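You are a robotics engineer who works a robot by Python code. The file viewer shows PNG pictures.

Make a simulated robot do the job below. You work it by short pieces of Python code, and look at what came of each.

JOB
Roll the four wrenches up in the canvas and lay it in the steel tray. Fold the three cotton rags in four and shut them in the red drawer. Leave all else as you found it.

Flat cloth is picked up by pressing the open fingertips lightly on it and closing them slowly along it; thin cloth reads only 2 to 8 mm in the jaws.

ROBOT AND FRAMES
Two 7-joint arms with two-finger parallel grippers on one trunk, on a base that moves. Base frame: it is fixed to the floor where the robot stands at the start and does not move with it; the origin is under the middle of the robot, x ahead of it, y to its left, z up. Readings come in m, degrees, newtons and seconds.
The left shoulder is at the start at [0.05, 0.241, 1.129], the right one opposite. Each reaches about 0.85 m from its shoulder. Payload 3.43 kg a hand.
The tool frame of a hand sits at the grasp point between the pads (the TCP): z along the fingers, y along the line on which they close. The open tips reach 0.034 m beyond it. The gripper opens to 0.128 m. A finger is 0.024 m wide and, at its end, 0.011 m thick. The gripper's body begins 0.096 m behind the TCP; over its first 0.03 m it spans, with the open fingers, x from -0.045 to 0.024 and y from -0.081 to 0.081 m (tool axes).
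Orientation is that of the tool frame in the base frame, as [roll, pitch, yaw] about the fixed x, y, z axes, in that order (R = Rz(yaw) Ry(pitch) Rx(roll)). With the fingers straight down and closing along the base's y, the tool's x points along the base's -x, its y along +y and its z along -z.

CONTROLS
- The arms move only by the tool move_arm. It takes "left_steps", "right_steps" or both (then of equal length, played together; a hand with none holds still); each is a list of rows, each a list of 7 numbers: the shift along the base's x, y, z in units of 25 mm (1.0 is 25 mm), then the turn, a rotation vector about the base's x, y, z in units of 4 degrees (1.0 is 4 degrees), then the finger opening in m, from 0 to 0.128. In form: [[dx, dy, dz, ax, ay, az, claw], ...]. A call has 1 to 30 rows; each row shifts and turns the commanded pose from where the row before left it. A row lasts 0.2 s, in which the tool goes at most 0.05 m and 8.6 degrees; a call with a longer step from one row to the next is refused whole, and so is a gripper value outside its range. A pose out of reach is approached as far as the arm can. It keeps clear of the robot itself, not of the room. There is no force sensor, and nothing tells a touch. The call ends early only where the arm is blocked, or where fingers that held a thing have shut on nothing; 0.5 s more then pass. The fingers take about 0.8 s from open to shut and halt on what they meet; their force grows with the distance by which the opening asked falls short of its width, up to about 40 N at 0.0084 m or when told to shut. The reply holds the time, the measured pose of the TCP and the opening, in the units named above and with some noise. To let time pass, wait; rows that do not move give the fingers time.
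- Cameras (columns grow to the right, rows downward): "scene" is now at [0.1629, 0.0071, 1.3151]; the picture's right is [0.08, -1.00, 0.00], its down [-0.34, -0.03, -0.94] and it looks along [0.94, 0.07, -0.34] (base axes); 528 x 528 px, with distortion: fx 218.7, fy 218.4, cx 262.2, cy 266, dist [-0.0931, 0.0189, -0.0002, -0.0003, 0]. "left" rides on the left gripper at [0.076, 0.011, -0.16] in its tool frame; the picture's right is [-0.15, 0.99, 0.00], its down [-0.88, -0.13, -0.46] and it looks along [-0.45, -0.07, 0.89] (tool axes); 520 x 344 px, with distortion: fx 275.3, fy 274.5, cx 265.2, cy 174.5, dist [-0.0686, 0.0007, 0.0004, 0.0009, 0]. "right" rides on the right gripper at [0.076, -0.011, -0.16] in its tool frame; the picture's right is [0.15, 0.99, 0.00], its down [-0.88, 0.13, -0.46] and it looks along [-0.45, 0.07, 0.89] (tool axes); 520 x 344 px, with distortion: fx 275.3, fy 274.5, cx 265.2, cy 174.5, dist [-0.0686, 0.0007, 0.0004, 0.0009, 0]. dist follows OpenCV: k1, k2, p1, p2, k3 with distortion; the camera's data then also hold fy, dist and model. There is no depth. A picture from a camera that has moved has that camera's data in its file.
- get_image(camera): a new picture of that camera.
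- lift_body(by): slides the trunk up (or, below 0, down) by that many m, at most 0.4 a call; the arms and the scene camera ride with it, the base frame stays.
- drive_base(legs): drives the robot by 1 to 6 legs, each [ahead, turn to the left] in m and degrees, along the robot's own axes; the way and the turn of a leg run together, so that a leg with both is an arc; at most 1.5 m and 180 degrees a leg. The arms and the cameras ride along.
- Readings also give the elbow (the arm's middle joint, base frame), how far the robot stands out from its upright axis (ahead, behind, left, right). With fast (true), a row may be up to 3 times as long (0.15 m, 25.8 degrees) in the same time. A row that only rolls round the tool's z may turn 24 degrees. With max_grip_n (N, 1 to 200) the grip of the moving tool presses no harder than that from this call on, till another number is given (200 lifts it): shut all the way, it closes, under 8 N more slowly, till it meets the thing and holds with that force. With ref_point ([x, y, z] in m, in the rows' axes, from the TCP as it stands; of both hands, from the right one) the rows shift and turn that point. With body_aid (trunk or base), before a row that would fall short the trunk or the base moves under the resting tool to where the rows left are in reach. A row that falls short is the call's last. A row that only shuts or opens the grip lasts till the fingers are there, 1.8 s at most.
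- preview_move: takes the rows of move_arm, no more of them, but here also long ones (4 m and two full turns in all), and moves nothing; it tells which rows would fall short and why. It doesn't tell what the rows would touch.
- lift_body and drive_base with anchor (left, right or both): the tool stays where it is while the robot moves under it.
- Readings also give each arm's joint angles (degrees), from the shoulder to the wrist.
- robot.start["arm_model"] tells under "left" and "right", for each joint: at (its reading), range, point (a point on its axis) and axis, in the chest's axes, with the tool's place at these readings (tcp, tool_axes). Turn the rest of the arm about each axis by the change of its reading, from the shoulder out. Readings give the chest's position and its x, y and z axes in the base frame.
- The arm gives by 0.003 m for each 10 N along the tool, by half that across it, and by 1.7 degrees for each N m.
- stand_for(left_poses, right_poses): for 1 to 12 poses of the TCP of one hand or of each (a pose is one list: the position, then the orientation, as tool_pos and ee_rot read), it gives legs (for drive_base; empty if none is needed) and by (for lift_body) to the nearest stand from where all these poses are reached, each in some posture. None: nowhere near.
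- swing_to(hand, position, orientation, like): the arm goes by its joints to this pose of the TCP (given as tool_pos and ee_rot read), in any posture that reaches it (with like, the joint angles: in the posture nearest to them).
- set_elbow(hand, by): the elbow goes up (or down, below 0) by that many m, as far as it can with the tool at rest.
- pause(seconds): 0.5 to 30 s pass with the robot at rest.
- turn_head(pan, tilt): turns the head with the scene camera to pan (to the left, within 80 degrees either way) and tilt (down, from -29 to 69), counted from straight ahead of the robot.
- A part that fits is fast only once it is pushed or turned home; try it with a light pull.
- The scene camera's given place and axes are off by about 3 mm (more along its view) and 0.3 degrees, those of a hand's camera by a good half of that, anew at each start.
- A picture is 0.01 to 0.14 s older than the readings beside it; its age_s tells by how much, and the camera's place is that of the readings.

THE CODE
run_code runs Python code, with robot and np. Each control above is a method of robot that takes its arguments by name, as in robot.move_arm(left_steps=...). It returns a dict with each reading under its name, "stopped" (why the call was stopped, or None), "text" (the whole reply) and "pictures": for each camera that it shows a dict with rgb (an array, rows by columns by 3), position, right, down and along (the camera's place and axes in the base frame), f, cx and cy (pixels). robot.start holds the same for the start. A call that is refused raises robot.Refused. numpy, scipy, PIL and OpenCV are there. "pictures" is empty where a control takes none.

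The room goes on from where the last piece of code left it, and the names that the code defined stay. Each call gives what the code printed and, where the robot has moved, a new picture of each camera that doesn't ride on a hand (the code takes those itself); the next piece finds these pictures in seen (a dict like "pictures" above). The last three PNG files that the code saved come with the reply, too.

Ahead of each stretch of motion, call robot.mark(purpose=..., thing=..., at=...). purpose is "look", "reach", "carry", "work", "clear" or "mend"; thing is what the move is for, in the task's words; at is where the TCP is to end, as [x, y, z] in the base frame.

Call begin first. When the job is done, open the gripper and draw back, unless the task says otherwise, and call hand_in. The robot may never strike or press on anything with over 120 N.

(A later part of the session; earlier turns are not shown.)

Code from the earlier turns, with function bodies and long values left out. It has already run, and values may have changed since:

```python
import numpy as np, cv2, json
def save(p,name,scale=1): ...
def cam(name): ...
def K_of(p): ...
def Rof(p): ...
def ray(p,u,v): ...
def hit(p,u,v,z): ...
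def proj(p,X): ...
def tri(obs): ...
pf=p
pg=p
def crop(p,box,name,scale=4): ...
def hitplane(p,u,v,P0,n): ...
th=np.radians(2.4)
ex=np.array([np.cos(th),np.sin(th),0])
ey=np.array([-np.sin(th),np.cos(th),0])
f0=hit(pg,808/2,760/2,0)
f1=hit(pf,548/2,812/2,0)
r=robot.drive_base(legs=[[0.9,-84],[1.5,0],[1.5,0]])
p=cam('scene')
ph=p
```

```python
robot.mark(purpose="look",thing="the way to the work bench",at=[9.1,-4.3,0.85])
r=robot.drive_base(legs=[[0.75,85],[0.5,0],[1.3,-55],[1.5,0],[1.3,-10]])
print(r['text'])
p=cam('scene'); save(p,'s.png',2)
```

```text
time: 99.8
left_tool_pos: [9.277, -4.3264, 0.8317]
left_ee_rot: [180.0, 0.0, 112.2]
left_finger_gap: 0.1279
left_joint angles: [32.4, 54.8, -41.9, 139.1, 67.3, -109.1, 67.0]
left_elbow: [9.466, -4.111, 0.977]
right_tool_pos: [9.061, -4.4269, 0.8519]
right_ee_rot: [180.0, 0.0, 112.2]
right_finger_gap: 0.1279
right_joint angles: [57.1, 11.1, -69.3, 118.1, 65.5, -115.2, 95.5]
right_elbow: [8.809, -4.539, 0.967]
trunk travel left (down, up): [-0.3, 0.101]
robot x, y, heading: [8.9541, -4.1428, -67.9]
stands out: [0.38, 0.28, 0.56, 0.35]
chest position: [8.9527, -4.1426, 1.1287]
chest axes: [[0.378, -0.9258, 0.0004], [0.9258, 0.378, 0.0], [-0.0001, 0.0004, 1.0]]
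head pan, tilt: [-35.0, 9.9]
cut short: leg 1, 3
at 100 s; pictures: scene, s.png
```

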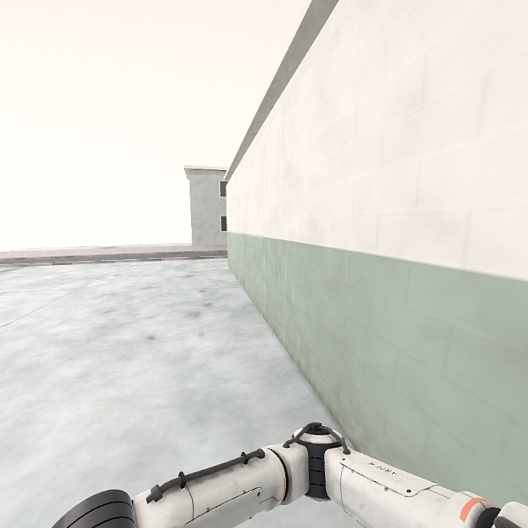

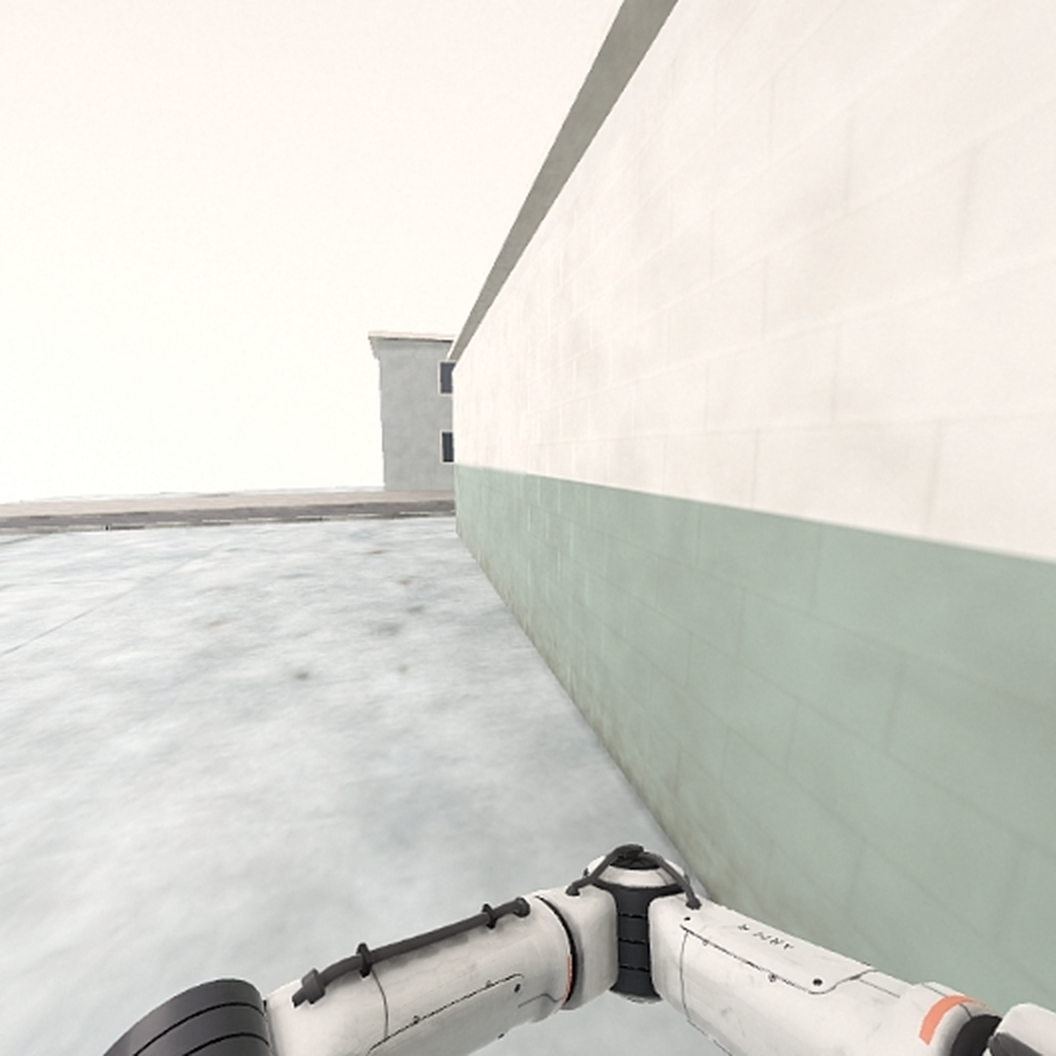

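```python
pi_=p
for u,v in [(457,533),(560,680),(700,878),(457,517),(0,531),(385,490)]: print((u,v),hit(p,u/2,v/2,0).round(2))
print(hitplane(p,455/2,465/2,hit(p,700/2,878/2,0),ex))
crop(p,(150,220,290,300),'c1.png',6)
```

```text
(457, 533) [  8.45 -11.88   0.  ]
(560, 680) [ 8.22 -6.61  0.  ]
(700, 878) [ 8.16 -5.25  0.  ]
(457, 517) [  8.3  -13.92   0.  ]
(0, 531) [ 17.49 -14.14   0.  ]
(385, 490) [ 10.57 -22.5    0.  ]
[  8.44533473 -12.03855491   1.17535011]
at 100 s; pictures: c1.png
```

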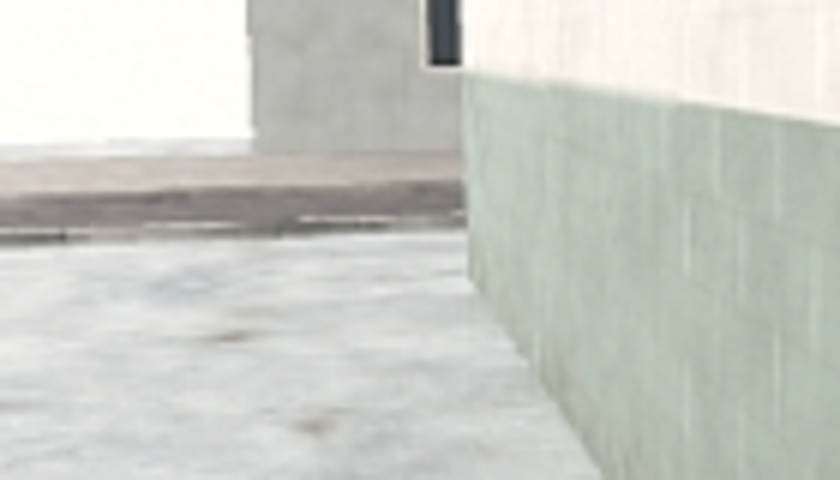

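```python
robot.mark(purpose="look",thing="the way to the work bench",at=[9.2,-12.6,0.85])
r=robot.drive_base(legs=[[0.9,-20],[1.5,0],[1.5,0],[1.5,0],[1.5,0],[1.4,-10]])
print(r['text'])
p=cam('scene'); save(p,'s.png',2)
```

```text
time: 139.5
left_tool_pos: [9.4025, -12.7827, 0.8316]
left_ee_rot: [180.0, 0.0, 82.1]
left_finger_gap: 0.1279
left_joint angles: [32.4, 54.8, -41.9, 139.1, 67.3, -109.1, 67.0]
left_elbow: [9.674, -12.691, 0.977]
right_tool_pos: [9.1652, -12.7612, 0.8518]
right_ee_rot: [180.0, 0.0, 82.1]
right_finger_gap: 0.1279
right_joint angles: [57.1, 11.1, -69.3, 118.1, 65.5, -115.2, 95.5]
right_elbow: [8.891, -12.731, 0.967]
trunk travel left (down, up): [-0.3, 0.101]
robot x, y, heading: [9.2155, -12.4618, -97.9]
stands out: [0.38, 0.28, 0.56, 0.35]
chest position: [9.2143, -12.461, 1.1287]
chest axes: [[-0.1378, -0.9905, 0.0001], [0.9905, -0.1378, 0.0], [0.0, 0.0001, 1.0]]
head pan, tilt: [-35.0, 9.9]
at 140 s; pictures: scene, s.png
```

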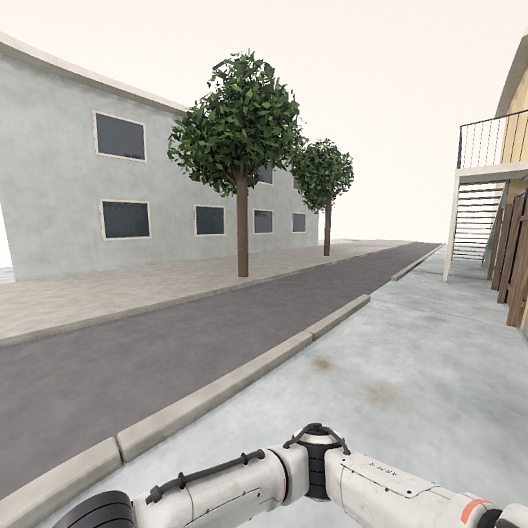

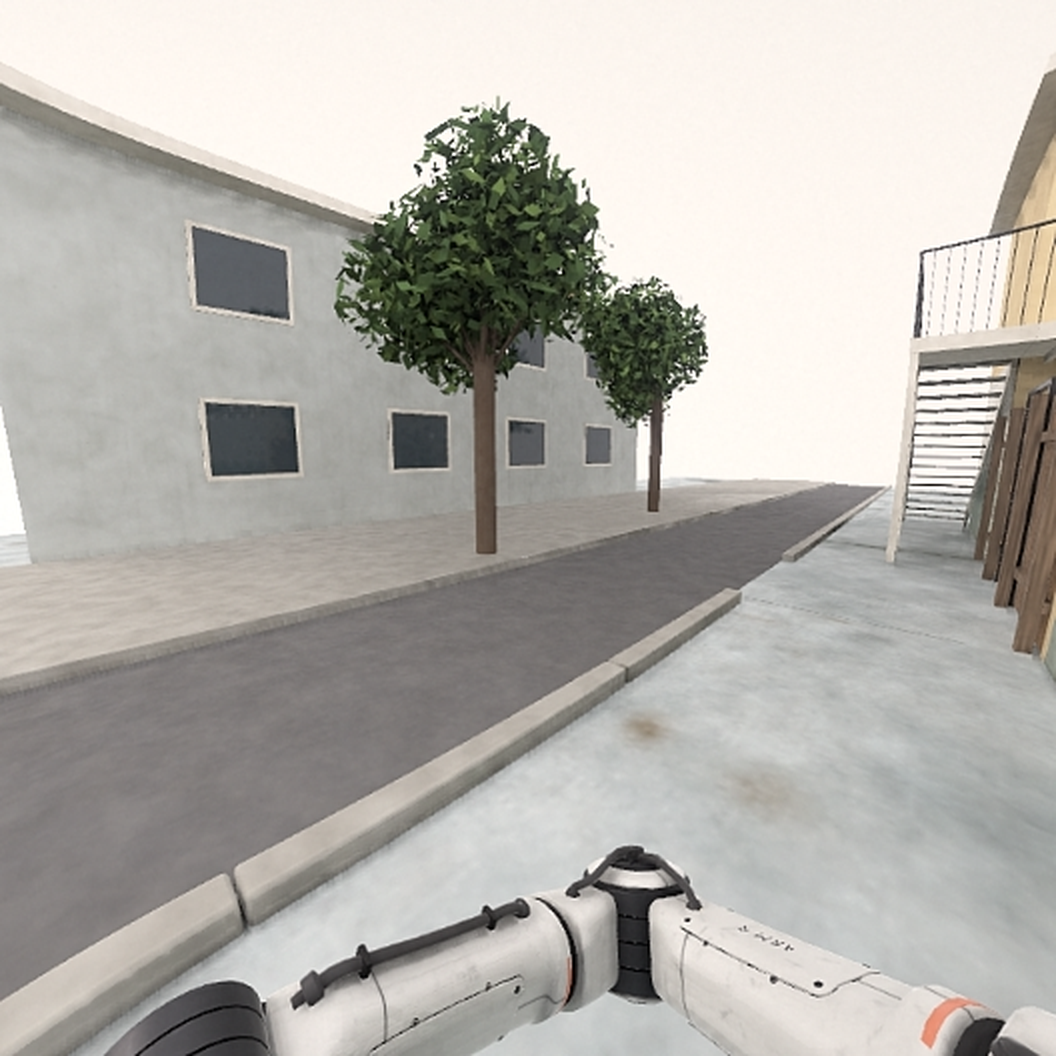

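```python
pj=p
for u,v in [(1025,652),(1003,607),(988,580),(978,560),(891,562),(742,600),(790,561),(627,682),(245,928),(1048,665)]: print((u,v),hit(p,u/2,v/2,0).round(2))
crop(p,(430,150,528,350),'c1.png',5)
```

```text
(1025, 652) [  4.74 -12.07   0.  ]
(1003, 607) [  3.47 -12.12   0.  ]
(988, 580) [  2.25 -12.19   0.  ]
(978, 560) [  0.92 -12.25   0.  ]
(891, 562) [  1.99 -13.16   0.  ]
(742, 600) [  5.01 -14.03   0.  ]
(790, 561) [  2.93 -14.18   0.  ]
(627, 682) [  7.07 -13.93   0.  ]
(245, 928) [  9.1  -13.83   0.  ]
(1048, 665) [  4.92 -11.98   0.  ]
at 140 s; pictures: c1.png
```

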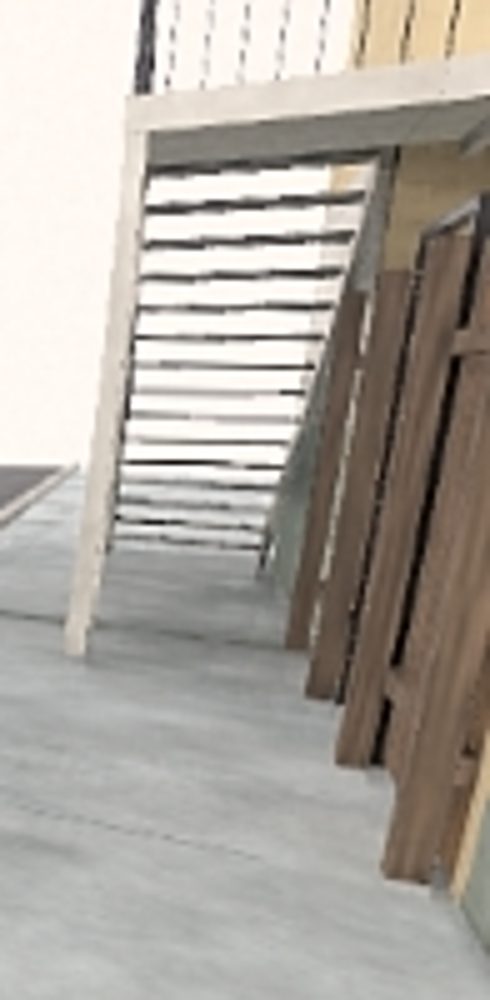

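```python
robot.mark(purpose="look",thing="the way to the work bench",at=[3.9,-13.2,0.85])
r=robot.drive_base(legs=[[0.8,-78],[1.5,0],[1.5,0],[1.5,0]])
print(r['text'])
p=cam('scene'); save(p,'s.png',2)
```

```text
time: 164.8
left_tool_pos: [3.961, -13.7066, 0.8318]
left_ee_rot: [-180.0, 0.0, 7.1]
left_finger_gap: 0.1279
left_joint angles: [32.4, 54.9, -41.8, 139.2, 67.4, -109.1, 67.0]
left_elbow: [4.12, -13.945, 0.977]
right_tool_pos: [3.9205, -13.472, 0.8519]
right_ee_rot: [180.0, 0.0, 7.1]
right_finger_gap: 0.1279
right_joint angles: [57.1, 11.1, -69.3, 118.1, 65.4, -115.3, 95.5]
right_elbow: [3.878, -13.2, 0.967]
trunk travel left (down, up): [-0.3, 0.101]
robot x, y, heading: [4.2188, -13.4386, -173.2]
stands out: [0.38, 0.28, 0.56, 0.35]
chest position: [4.223, -13.4413, 1.1287]
chest axes: [[-0.9924, -0.1234, 0.0003], [0.1234, -0.9924, 0.0], [0.0003, 0.0, 1.0]]
head pan, tilt: [-35.0, 9.9]
cut short: leg 1
at 165 s; pictures: scene, s.png
```

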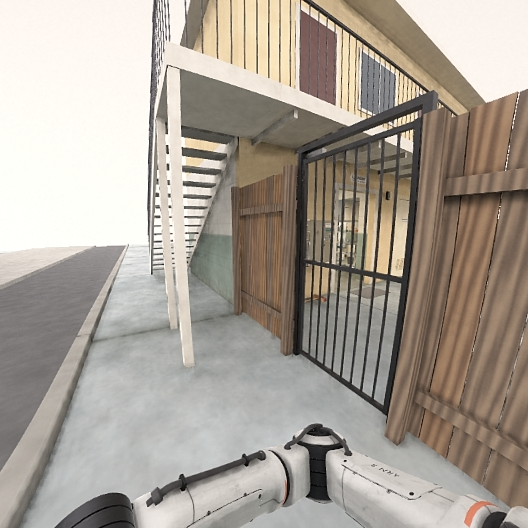

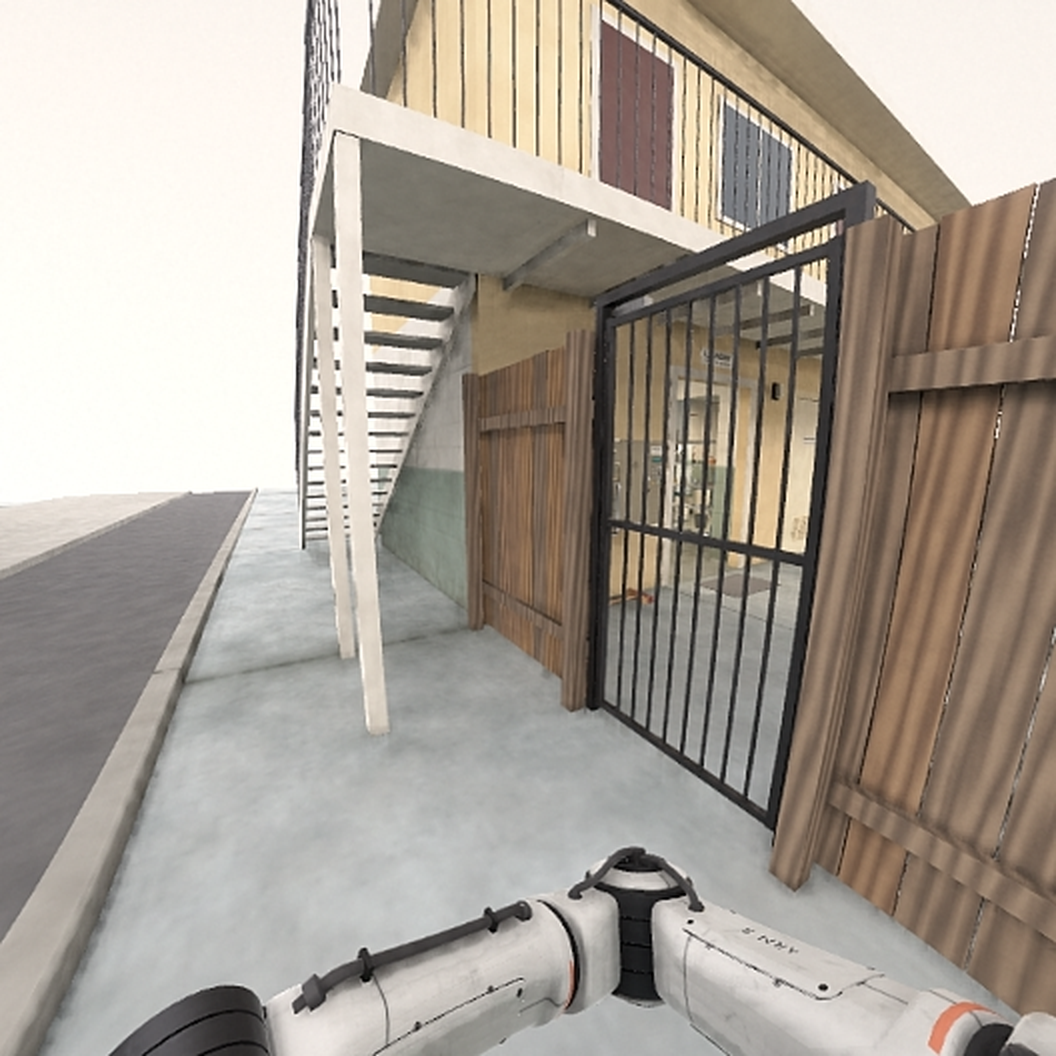

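```python
pk=p
for u,v in [(595,708),(770,828),(377,734),(790,888),(570,710)]: print((u,v),hit(p,u/2,v/2,0).round(2))
robot.mark(purpose="look",thing="the way to the work bench",at=[2.85,-12.75,0.85])
r=robot.turn_head(pan=0,tilt=10)
r=robot.drive_base(legs=[[0.8,0],[0.82,-94.4]])
print(r['text'])
p=cam('scene'); save(p,'s.png',2)
crop(p,(190,180,340,300),'c1.png',6)
```

```text
(595, 708) [  2.38 -12.08   0.  ]
(770, 828) [  3.36 -12.01   0.  ]
(377, 734) [  2.08 -13.17   0.  ]
(790, 888) [  3.54 -12.17   0.  ]
(570, 710) [  2.33 -12.21   0.  ]
time: 174.8
left_tool_pos: [2.5903, -12.7949, 0.8318]
left_ee_rot: [-180.0, 0.0, -85.6]
left_finger_gap: 0.1279
left_joint angles: [32.4, 54.8, -41.8, 139.2, 67.4, -109.1, 67.0]
left_elbow: [2.345, -12.943, 0.977]
right_tool_pos: [2.8266, -12.7657, 0.8516]
right_ee_rot: [180.0, 0.0, -85.6]
right_finger_gap: 0.1279
right_joint angles: [57.0, 11.1, -69.4, 118.2, 65.4, -115.3, 95.6]
right_elbow: [3.1, -12.736, 0.967]
trunk travel left (down, up): [-0.3, 0.101]
robot x, y, heading: [2.8442, -13.0686, 94.6]
stands out: [0.38, 0.28, 0.56, 0.35]
chest position: [2.8429, -13.0689, 1.1287]
chest axes: [[-0.0771, 0.997, 0.0], [-0.997, -0.0771, 0.0], [0.0, 0.0, 1.0]]
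head pan, tilt: [-0.1, 9.9]
cut short: leg 2
at 175 s; pictures: scene, s.png, c1.png
```

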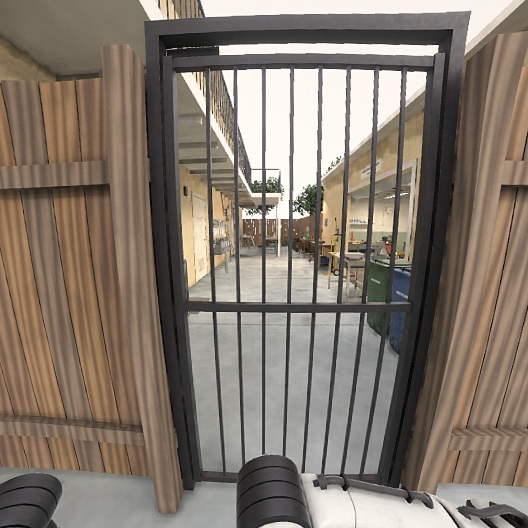

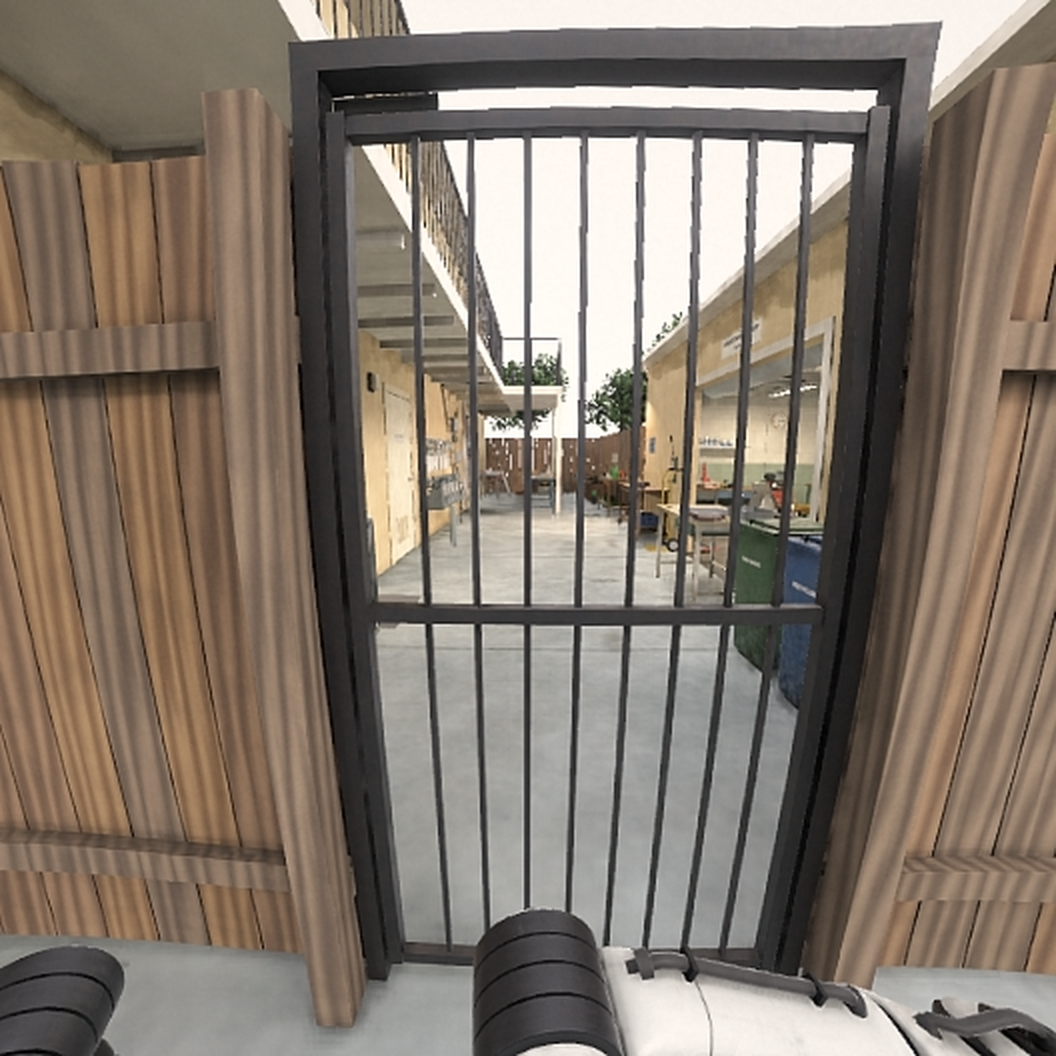

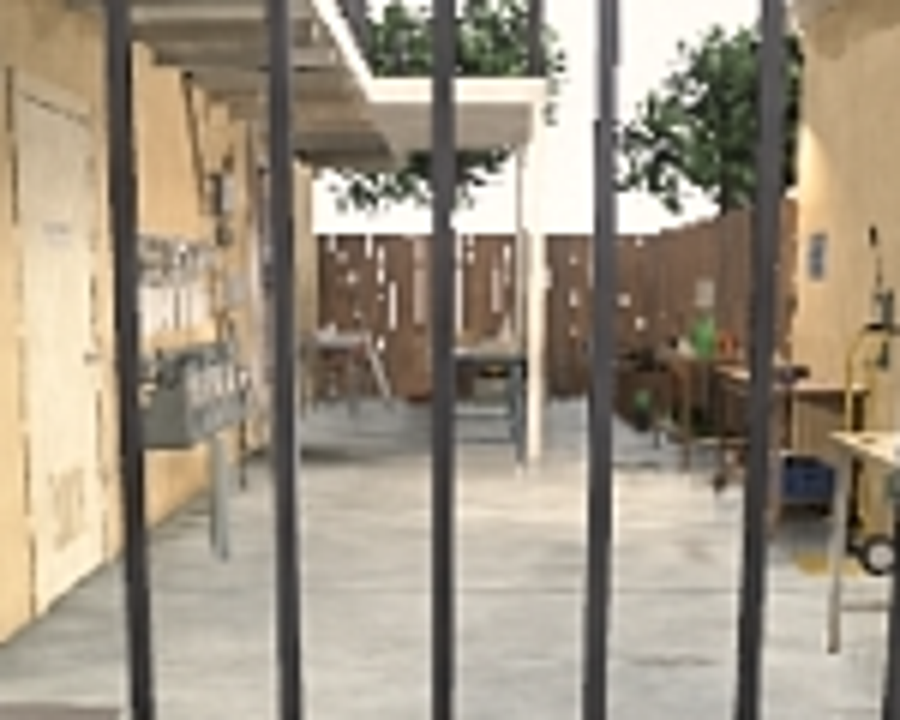

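```python
pm=p
print(tri([(pk,612/2,523/2),(pm,372/2,612/2)]))
print(tri([(pk,803/2,560/2),(pm,822/2,615/2)]))
for u,v in [(378,978),(400,962),(770,968),(345,1026),(840,990)]: print((u,v),hit(p,u/2,v/2,0).round(3))
for n,(u,v) in dict(benchleg=(190+520/6,180+440/6),benchleg2=(190+460/6,180+438/6),post=(190+535/6,180+470/6),tableR=(190+833/6,180+652/6),pipe=(190+220/6,180+558/6),fence=(190+570/6,180+398/6),bin=(737/2,650/2)).items(): print(n,hit(p,u,v,0).round(2))
crop(p,(330,150,440,330),'c1.png',6)
crop(p,(150,30,260,330),'c2.png',4)
```

```text
(array([  2.45052895, -12.07786214,   1.01400684]), [0.0015637587940067696, 0.0015637587940058376])
(array([  3.36388037, -12.07111074,   1.02474836]), [0.0008924655322944613, 0.0008924655322945139])
(378, 978) [  2.387 -12.117   0.   ]
(400, 962) [  2.431 -12.074   0.   ]
(770, 968) [  3.423 -12.027   0.   ]
(345, 1026) [  2.348 -12.223   0.   ]
(840, 990) [  3.58 -12.07   0.  ]
benchleg [ 2.73 -1.41  0.  ]
benchleg2 [ 2.19 -1.3   0.  ]
post [ 2.86 -3.32  0.  ]
tableR [ 3.96 -8.14  0.  ]
pipe [ 1.29 -6.62  0.  ]
fence [3.29 3.06 0.  ]
bin [  4.11 -10.01   0.  ]
at 175 s; pictures: c1.png, c2.png
```

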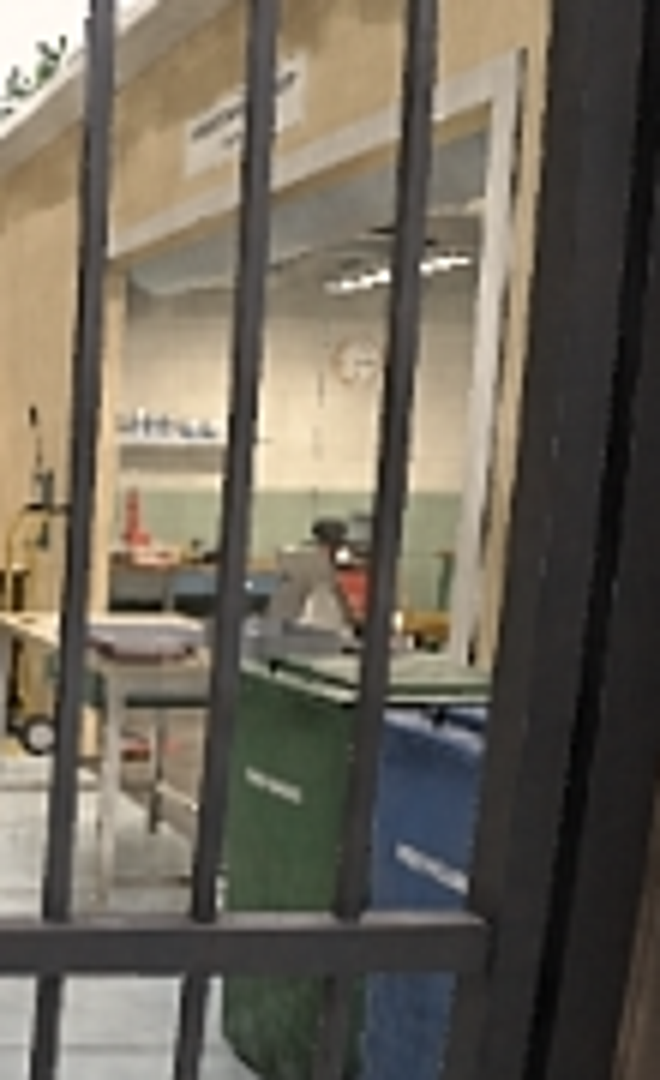

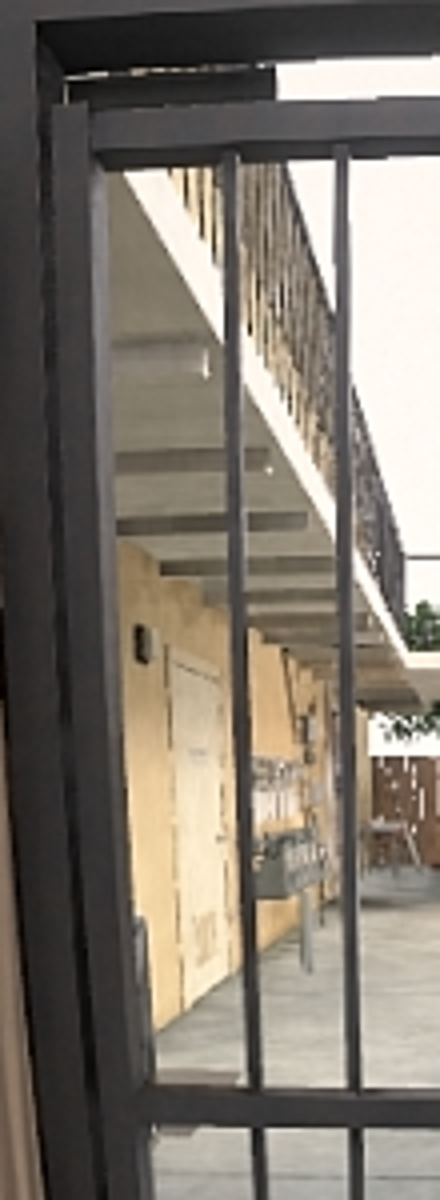

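```python
from scipy.spatial.transform import Rotation as Ro, Slerp
S={}
def upd(r):
    for k,v in r.items():
        if k not in('pictures','text'): S[k]=v
    return r
upd(r)
def pose(h): return np.array(S[h+'_tool_pos'],float), Ro.from_euler('xyz',S[h+'_ee_rot'],degrees=True)
def frame(z,y):
    z=np.array(z,float);z/=np.linalg.norm(z);y=np.array(y,float);y-=z*(y@z);y/=np.linalg.norm(y)
    return Ro.from_matrix(np.array([np.cross(y,z),y,z]).T)
G={'left':0.128,'right':0.128}
def path(h,wps,start=None):
    # wps: list of (pos,rot,grip,nrows); returns rows
    P,R=start or pose(h); g=G[h]; rows=[]
    for (P1,R1,g1,n) in wps:
        P1=P if P1 is None else np.array(P1,float); R1=R if R1 is None else R1; g1=g if g1 is None else g1
        dp=(P1-P)/n; dr=np.degrees((R1*R.inv()).as_rotvec())/n
        for i in range(n): rows.append([*(dp/0.025),*(dr/4),float(np.clip(g+(g1-g)*(i+1)/n,0,0.128))])
        P,R,g=P1,R1,g1
    return [[float(x) for x in row] for row in rows]
def show():
    for h in('left','right'): print(h,S[h+'_tool_pos'],S[h+'_ee_rot'],S[h+'_finger_gap'],S[h+'_joint angles'],S[h+'_elbow'])
    print('t',S['time'],'base',S['robot x, y, heading'],'stopped',S['stopped'],S['stands out'],S['trunk travel left (down, up)'])
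def go(left=None,right=None,preview=False,**kw):
    a={}
    if left: a['left_steps']=path('left',left)
    if right: a['right_steps']=path('right',right)
    if preview:
        r=robot.preview_move(**a); print(r['text']); return r
    r=upd(robot.move_arm(**a,**kw))
    for h in('left','right'):
        if h+'_steps' in a: G[h]=a[h+'_steps'][-1][6]
    if r['stopped']: print('STOPPED',r['stopped'])
    return r
robot.mark(purpose="reach",thing="the yard gate",at=[3.2,-12.14,1.02])
upd(robot.drive_base(legs=[[0.15,-12],[0.15,10]]))
show()
Rg=frame(ey*np.cos(np.radians(15))+np.array([0,0,-np.sin(np.radians(15))]),-ex)
go(right=[([3.2,-12.145,1.03],Rg,0.0,16)],preview=True)
```

```text
left [2.6066, -12.4879, 0.8315] [180.0, 0.0, -87.2] 0.1279 [32.4, 54.8, -41.9, 139.2, 67.3, -109.1, 67.1] [2.357, -12.629, 0.977]
right [2.8434, -12.4649, 0.8515] [-180.0, 0.0, -87.2] 0.1279 [57.1, 11.1, -69.4, 118.2, 65.4, -115.2, 95.5] [3.118, -12.443, 0.967]
t 177.3 base [2.8487, -12.7672, 92.6] stopped None [0.38, 0.28, 0.56, 0.35] [-0.3, 0.101]
every row is in reach
at 177 s; pictures: scene
```

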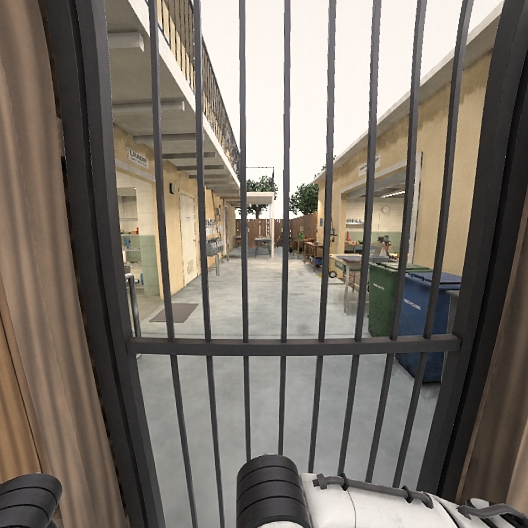

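```python
pn=seen['scene']
print(tri([(pm,372/2,612/2),(pn,131,345)]))
print(tri([(pm,822/2,615/2),(pn,461,343)]))
go(right=[([3.2,-12.145,1.03],Rg,0.0,16)]); show()
b=cam('right'); save(b,'r.png',1.5)
```

```text
(array([  2.45909238, -12.09691662,   1.01919356]), [0.0006347498753877014, 0.0006347498753878327])
(array([  3.36144774, -12.07648643,   1.02734544]), [0.0018220525400141165, 0.0018220525400138667])
left [2.6065, -12.4876, 0.8316] [180.0, 0.0, -87.2] 0.1279 [32.6, 54.8, -41.7, 139.3, 67.6, -109.4, 67.2] [2.357, -12.628, 0.975]
right [3.1998, -12.1445, 1.0305] [-179.5, 74.8, -87.0] 0.0 [75.5, 79.0, -80.7, 116.1, 15.9, -38.7, 75.6] [3.386, -12.615, 1.1109]
t 181.0 base [2.8498, -12.7665, 92.8] stopped None [0.64, 0.28, 0.56, 0.6] [-0.3, 0.101]
at 181 s; pictures: scene, r.png
```

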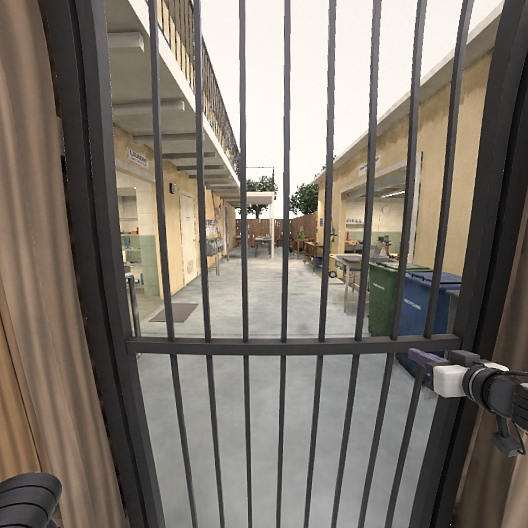

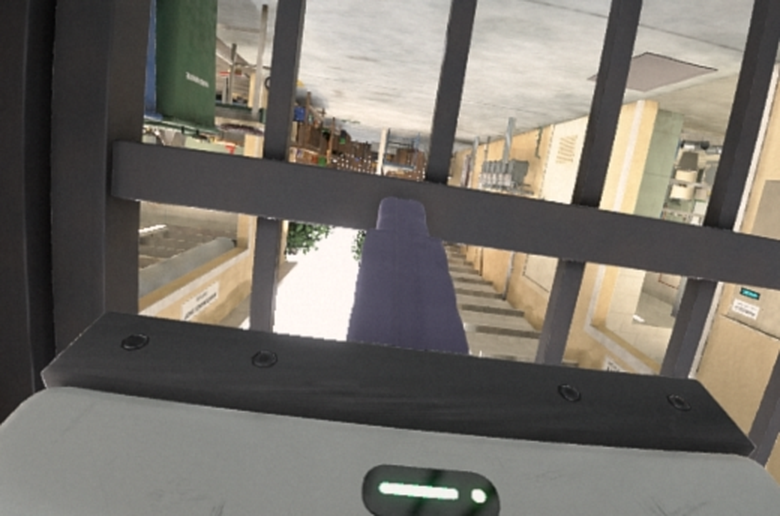

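```python
X,e=tri([(seen['scene'],461,343),(b,113/1.5,170/1.5)]); print(X,e)
P0,R0=pose('right'); tip=P0+R0.apply([0,0,0.034]); d=(X-tip)@ey; print('gap',d,'tip',tip)
robot.mark(purpose="work",thing="the yard gate",at=(P0+ey*(d+0.02)).tolist())
tgt=P0+ey*(d+0.008)
go(right=[(tgt,None,None,4)]); print('lag',(tgt-pose('right')[0])@ey)
b2=cam('right'); save(b2,'r.png',1.5)
if abs((tgt-pose('right')[0])@ey)<0.003:
    tgt=tgt+ey*0.015
    go(right=[(tgt,None,None,2)]); print('lag',(tgt-pose('right')[0])@ey)
    b2=cam('right'); save(b2,'r2.png',1.5)
show()
```

```text
[  3.36822884 -12.06543919   1.02068381] [0.003666964671587029, 0.003666964671587162]
gap 0.039127770918741756 tip [  3.19837919 -12.11172012   1.02158591]
lag 0.0006392463615349347
lag -0.00034730820598694533
left [2.6066, -12.4875, 0.8317] [180.0, 0.0, -87.2] 0.1279 [32.6, 54.8, -41.7, 139.3, 67.6, -109.4, 67.2] [2.357, -12.628, 0.975]
right [3.1967, -12.0821, 1.0297] [-179.4, 74.8, -87.0] 0.0 [76.7, 68.8, -79.9, 102.0, 19.6, -35.7, 70.0] [3.365, -12.565, 1.1]
t 183.7 base [2.8498, -12.7665, 92.8] stopped None [0.7, 0.28, 0.56, 0.59] [-0.3, 0.101]
at 184 s; pictures: scene, r.png, r2.png
```

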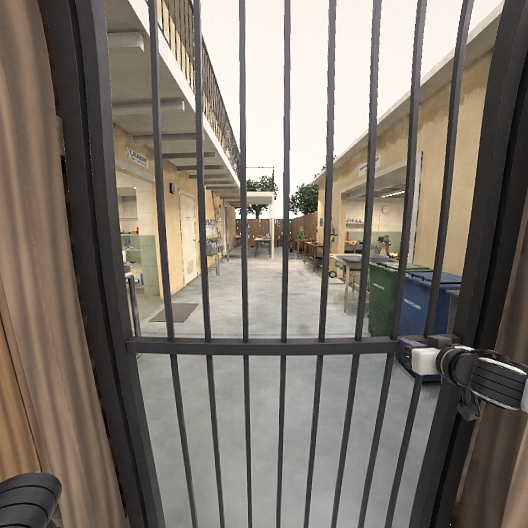

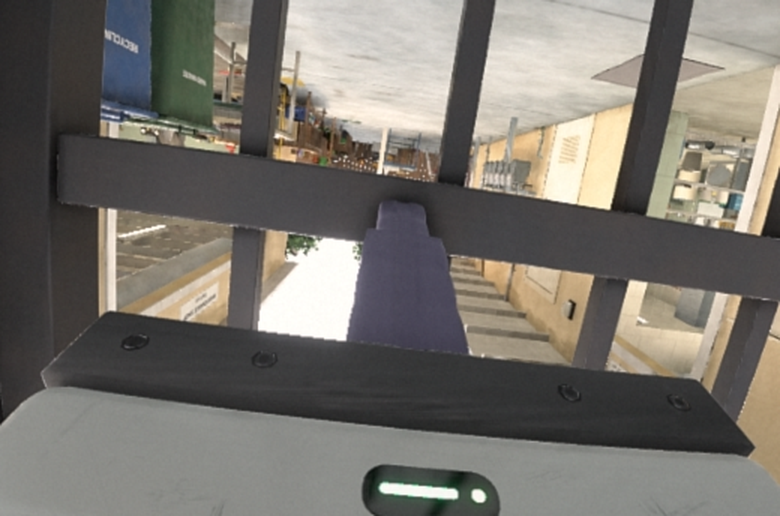

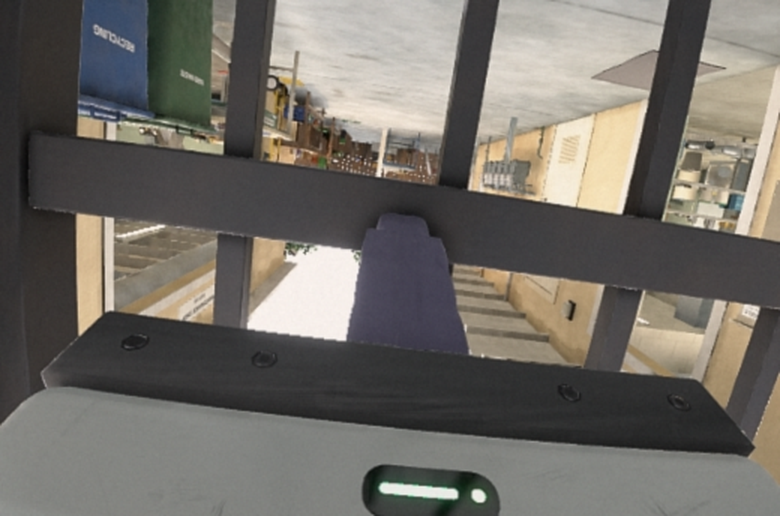

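```python
def B(x,y,z):
    bx,by,h=S['robot x, y, heading'];h=np.radians(h)
    return np.array([bx+x*np.cos(h)-y*np.sin(h),by+x*np.sin(h)+y*np.cos(h),z])
def down(yawdeg,pitch=0):
    # fingers down, closing along the left of heading yawdeg; pitch>0 tips the fingers toward that heading
    return Ro.from_euler('z',yawdeg,degrees=True)*Ro.from_euler('y',-pitch,degrees=True)*Ro.from_euler('xyz',[180,0,180],degrees=True)
hd=S['robot x, y, heading'][2]
robot.mark(purpose="clear",thing="the yard gate",at=B(0.36,-0.11,0.87).tolist())
P0,R0=pose('right')
go(right=[(P0-ey*0.08,None,None,3),(B(0.36,-0.11,0.87),down(hd),0.128,14)],left=[(None,None,None,3),(B(0.36,0.11,0.87),down(hd),None,14)])
show()
```

```text
left [2.7232, -12.4123, 0.8699] [180.0, 0.0, -87.2] 0.1279 [68.7, 33.7, -71.6, 120.2, 77.6, -104.0, 82.1] [2.44, -12.486, 1.038]
right [2.942, -12.4016, 0.8703] [180.0, 0.1, -87.3] 0.1276 [79.6, 35.3, -83.3, 120.2, 82.9, -94.7, 84.2] [3.24, -12.438, 1.084]
t 187.7 base [2.8498, -12.7665, 92.8] stopped None [0.41, 0.28, 0.46, 0.46] [-0.3, 0.101]
at 188 s; pictures: scene
```

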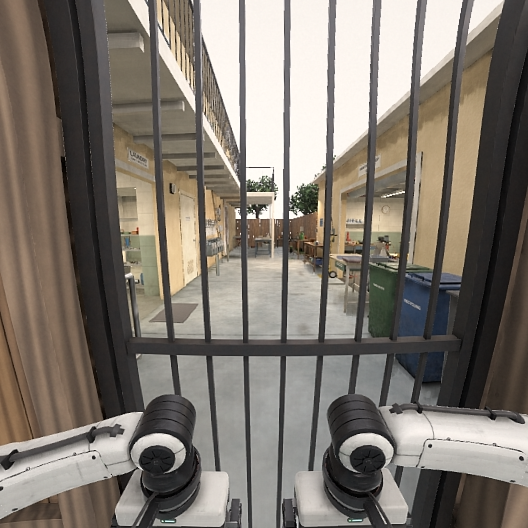

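```python
robot.mark(purpose="reach",thing="the work bench",at=[2.6,-7.2,0.87])
upd(robot.drive_base(legs=[[0.28,-16],[0.28,15.5],[1.5,0],[1.5,3],[1.5,0]])); show()
p=cam('scene'); save(p,'s.png',2)
crop(p,(190,180,340,300),'c1.png',6)
```

```text
left [2.6046, -7.3614, 0.8694] [180.0, -0.1, -89.0] 0.1279 [68.6, 33.8, -71.5, 120.2, 77.5, -103.9, 82.0] [2.319, -7.427, 1.037]
right [2.8248, -7.3581, 0.8701] [179.9, 0.1, -89.1] 0.1276 [79.6, 35.5, -83.3, 120.3, 82.8, -94.7, 84.1] [3.122, -7.404, 1.084]
t 212.2 base [2.722, -7.7235, 91.0] stopped None [0.41, 0.28, 0.46, 0.46] [-0.3, 0.101]
at 212 s; pictures: scene, s.png, c1.png
```

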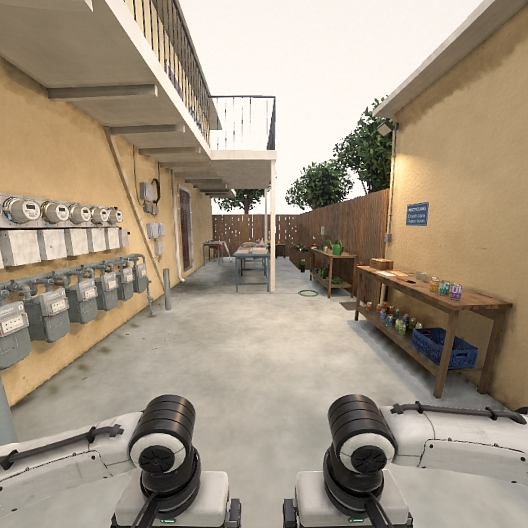

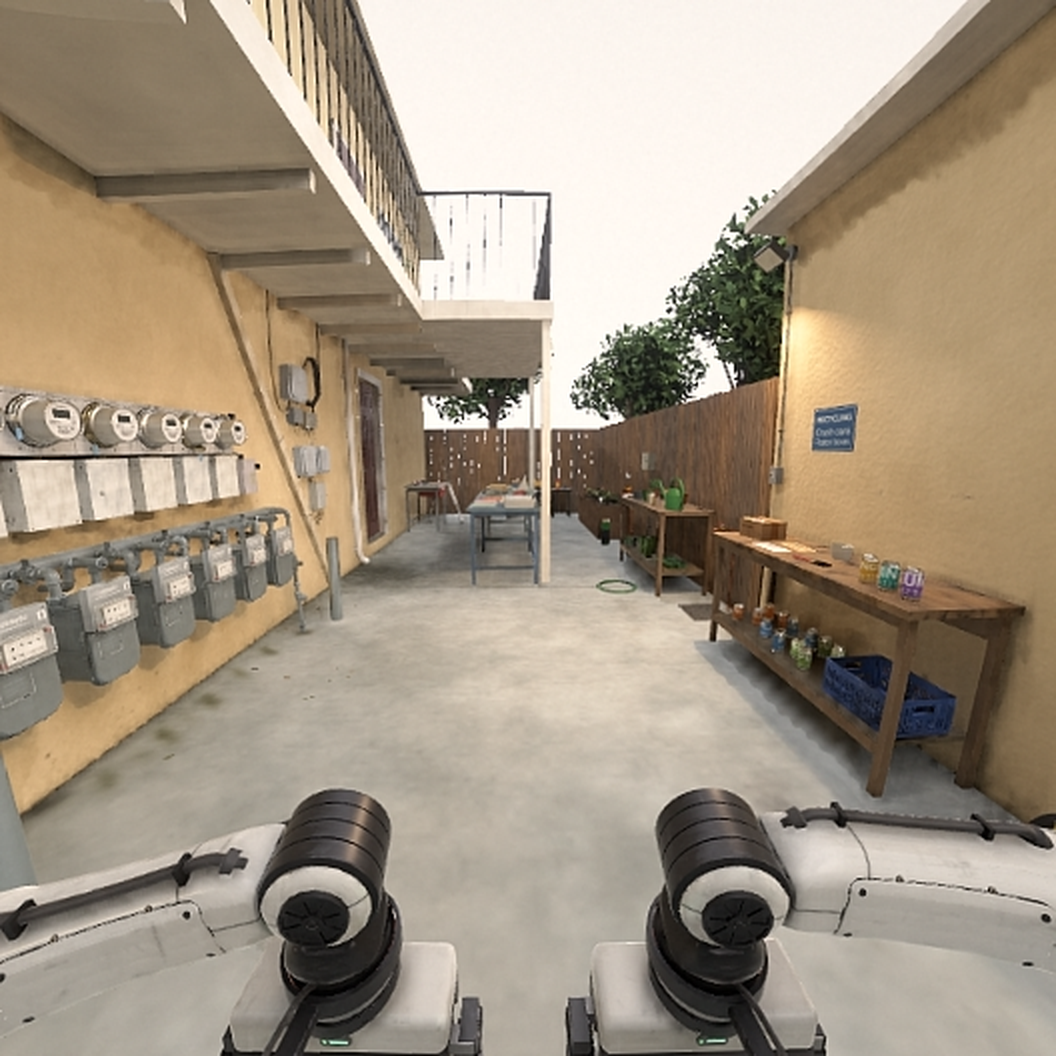

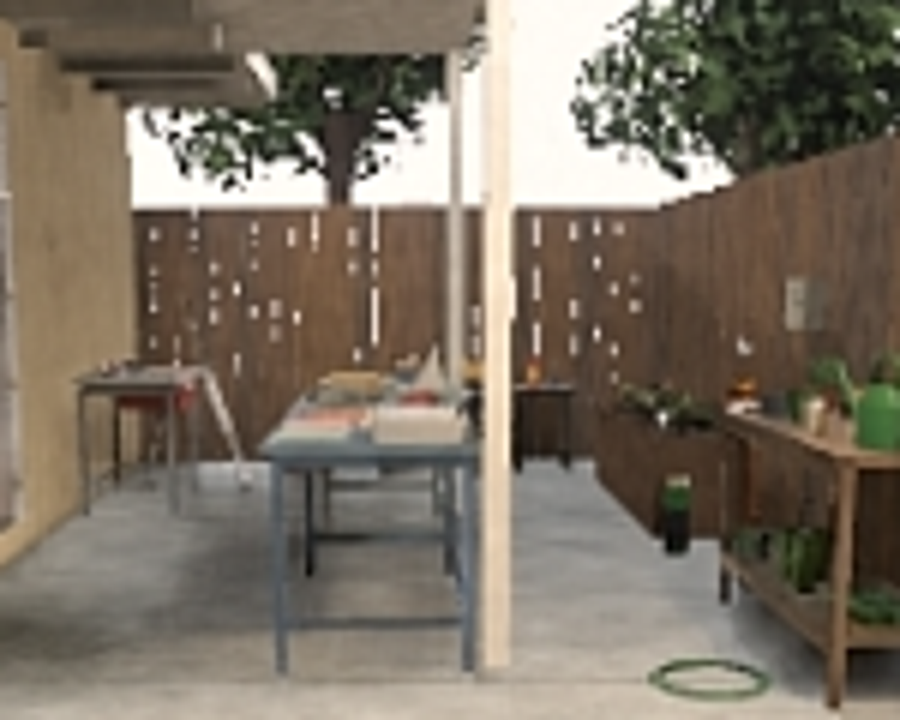

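```python
po=p
for n,(u,v) in dict(l1=(283,674),l2=(470,672),l3=(310,575),post=(497,668),t2=(88,515),t3=(177,517),ladder=(247,488)).items(): print(n,hit(p,190+u/6,180+v/6,0).round(2))
for u,v in [(337,620),(363,563),(303,633)]: print(hit(p,u/2,v/2,0).round(2))
```

```text
l1 [ 2.12 -3.17  0.  ]
l2 [ 2.78 -3.13  0.  ]
l3 [ 2.05 -1.58  0.  ]
post [ 2.87 -3.08  0.  ]
t2 [0.55 0.02 0.  ]
t3 [ 1.1  -0.03  0.  ]
ladder [1.33 1.09 0.  ]
[ 1.11 -4.22  0.  ]
[ 0.59 -2.28  0.  ]
[ 0.97 -4.5   0.  ]
at 212 s; pictures: none, as the robot has not moved
```

```python
robot.mark(purpose="reach",thing="the work bench",at=[1.85,-4.5,0.87])
upd(robot.turn_head(pan=-25,tilt=18))
upd(robot.drive_base(legs=[[1.0,17],[1.0,0],[1.0,0]])); show()
p=cam('scene'); save(p,'s.png',2)
crop(p,(190,180,340,300),'c1.png',6)
```

```text
left [1.7019, -4.5367, 0.8693] [-180.0, -0.1, -72.6] 0.1279 [68.6, 33.8, -71.5, 120.1, 77.5, -104.0, 82.0] [1.446, -4.68, 1.037]
right [1.9123, -4.4716, 0.87] [179.9, 0.1, -72.7] 0.1276 [79.6, 35.5, -83.3, 120.3, 82.8, -94.7, 84.1] [2.21, -4.433, 1.084]
t 228.1 base [1.9175, -4.8521, 107.6] stopped None [0.41, 0.28, 0.46, 0.46] [-0.3, 0.101]
at 228 s; pictures: scene, s.png, c1.png
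```

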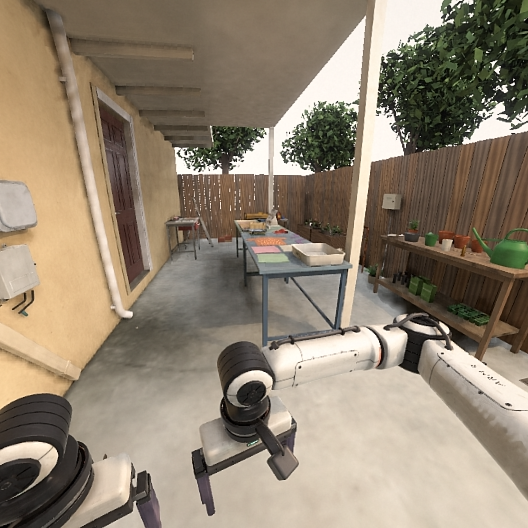

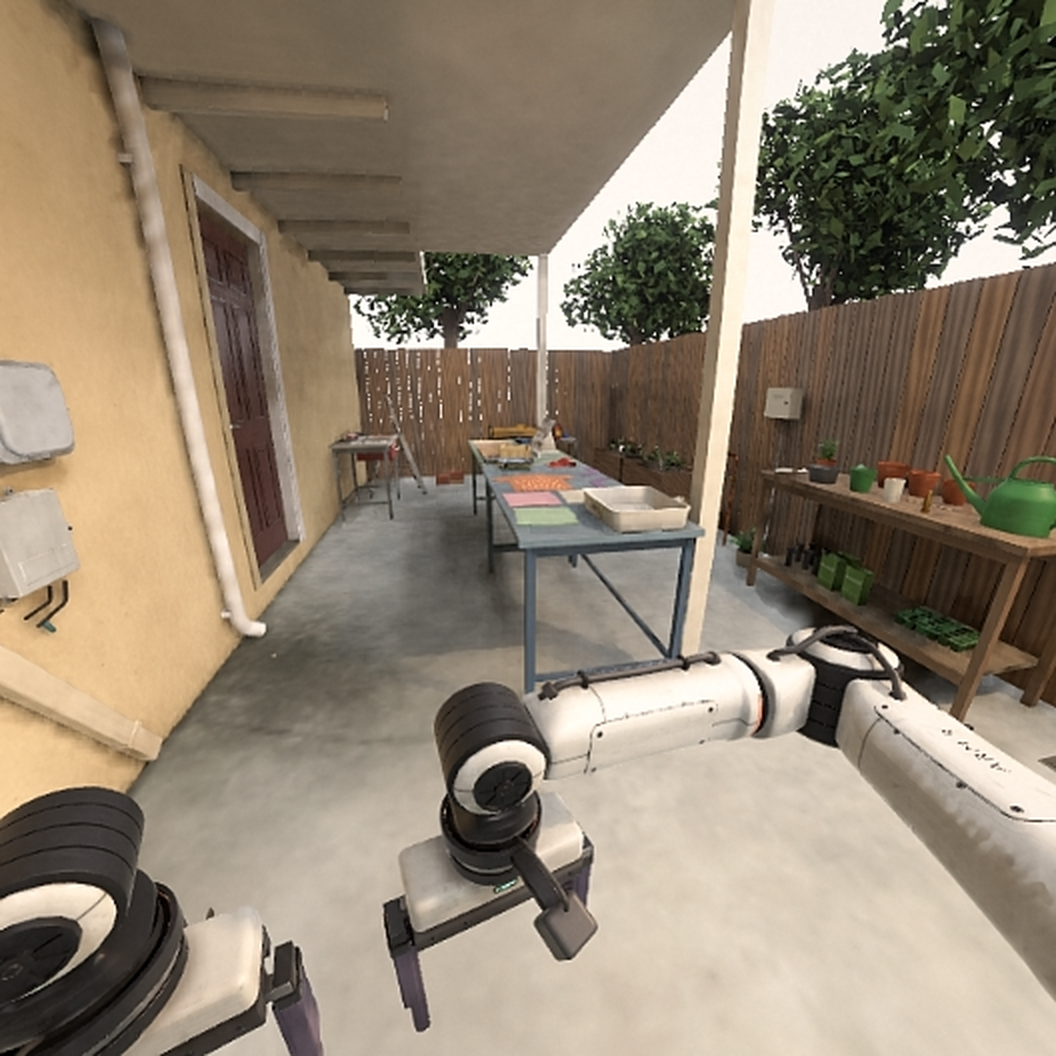

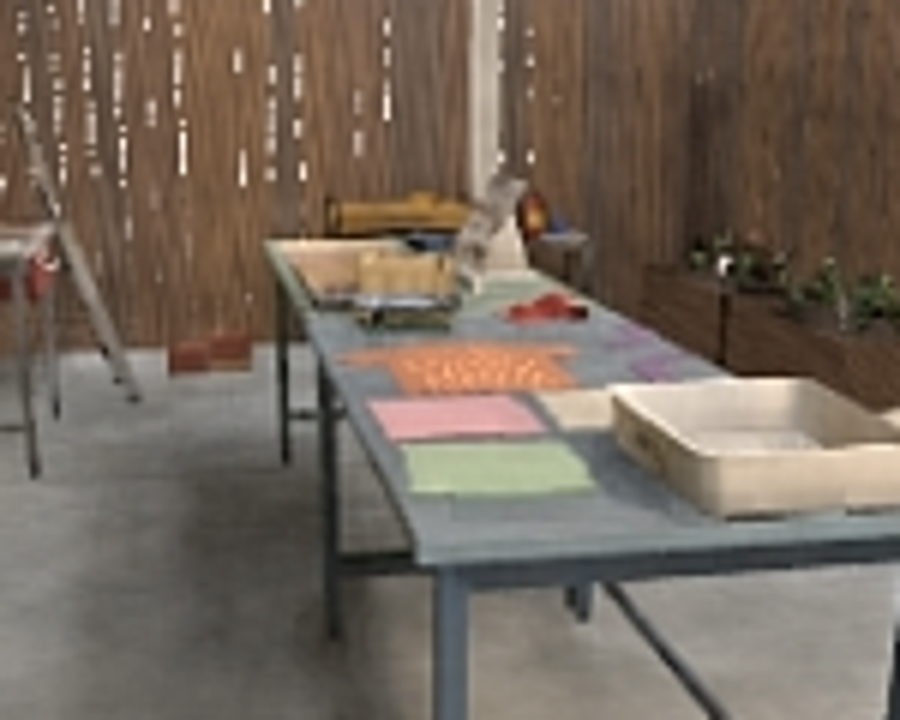

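```python
pq=p
crop(p,(155,195,225,265),'c1.png',12)
for u,v in [(342,519),(393,519),(424,493),(492,573),(475,516),(262,635),(305,555),(150,770)]: print((u,v),hit(p,u/2,v/2,0).round(2))
print(tri([(po,190+262/6,180+452/6),(pq,190+420/6,180+562/6)]))
```

```text
(342, 519) [0.54 0.01 0.  ]
(393, 519) [ 1.1  -0.06  0.  ]
(424, 493) [1.33 1.15 0.  ]
(492, 573) [ 2.07 -1.65  0.  ]
(475, 516) [ 1.98 -0.07  0.  ]
(262, 635) [ 0.69 -2.39  0.  ]
(305, 555) [ 0.51 -1.08  0.  ]
(150, 770) [ 0.67 -3.36  0.  ]
(array([ 2.08343042, -3.2626936 ,  0.79125975]), [0.0003116917817676341, 0.00031169178176812035])
at 228 s; pictures: c1.png
```

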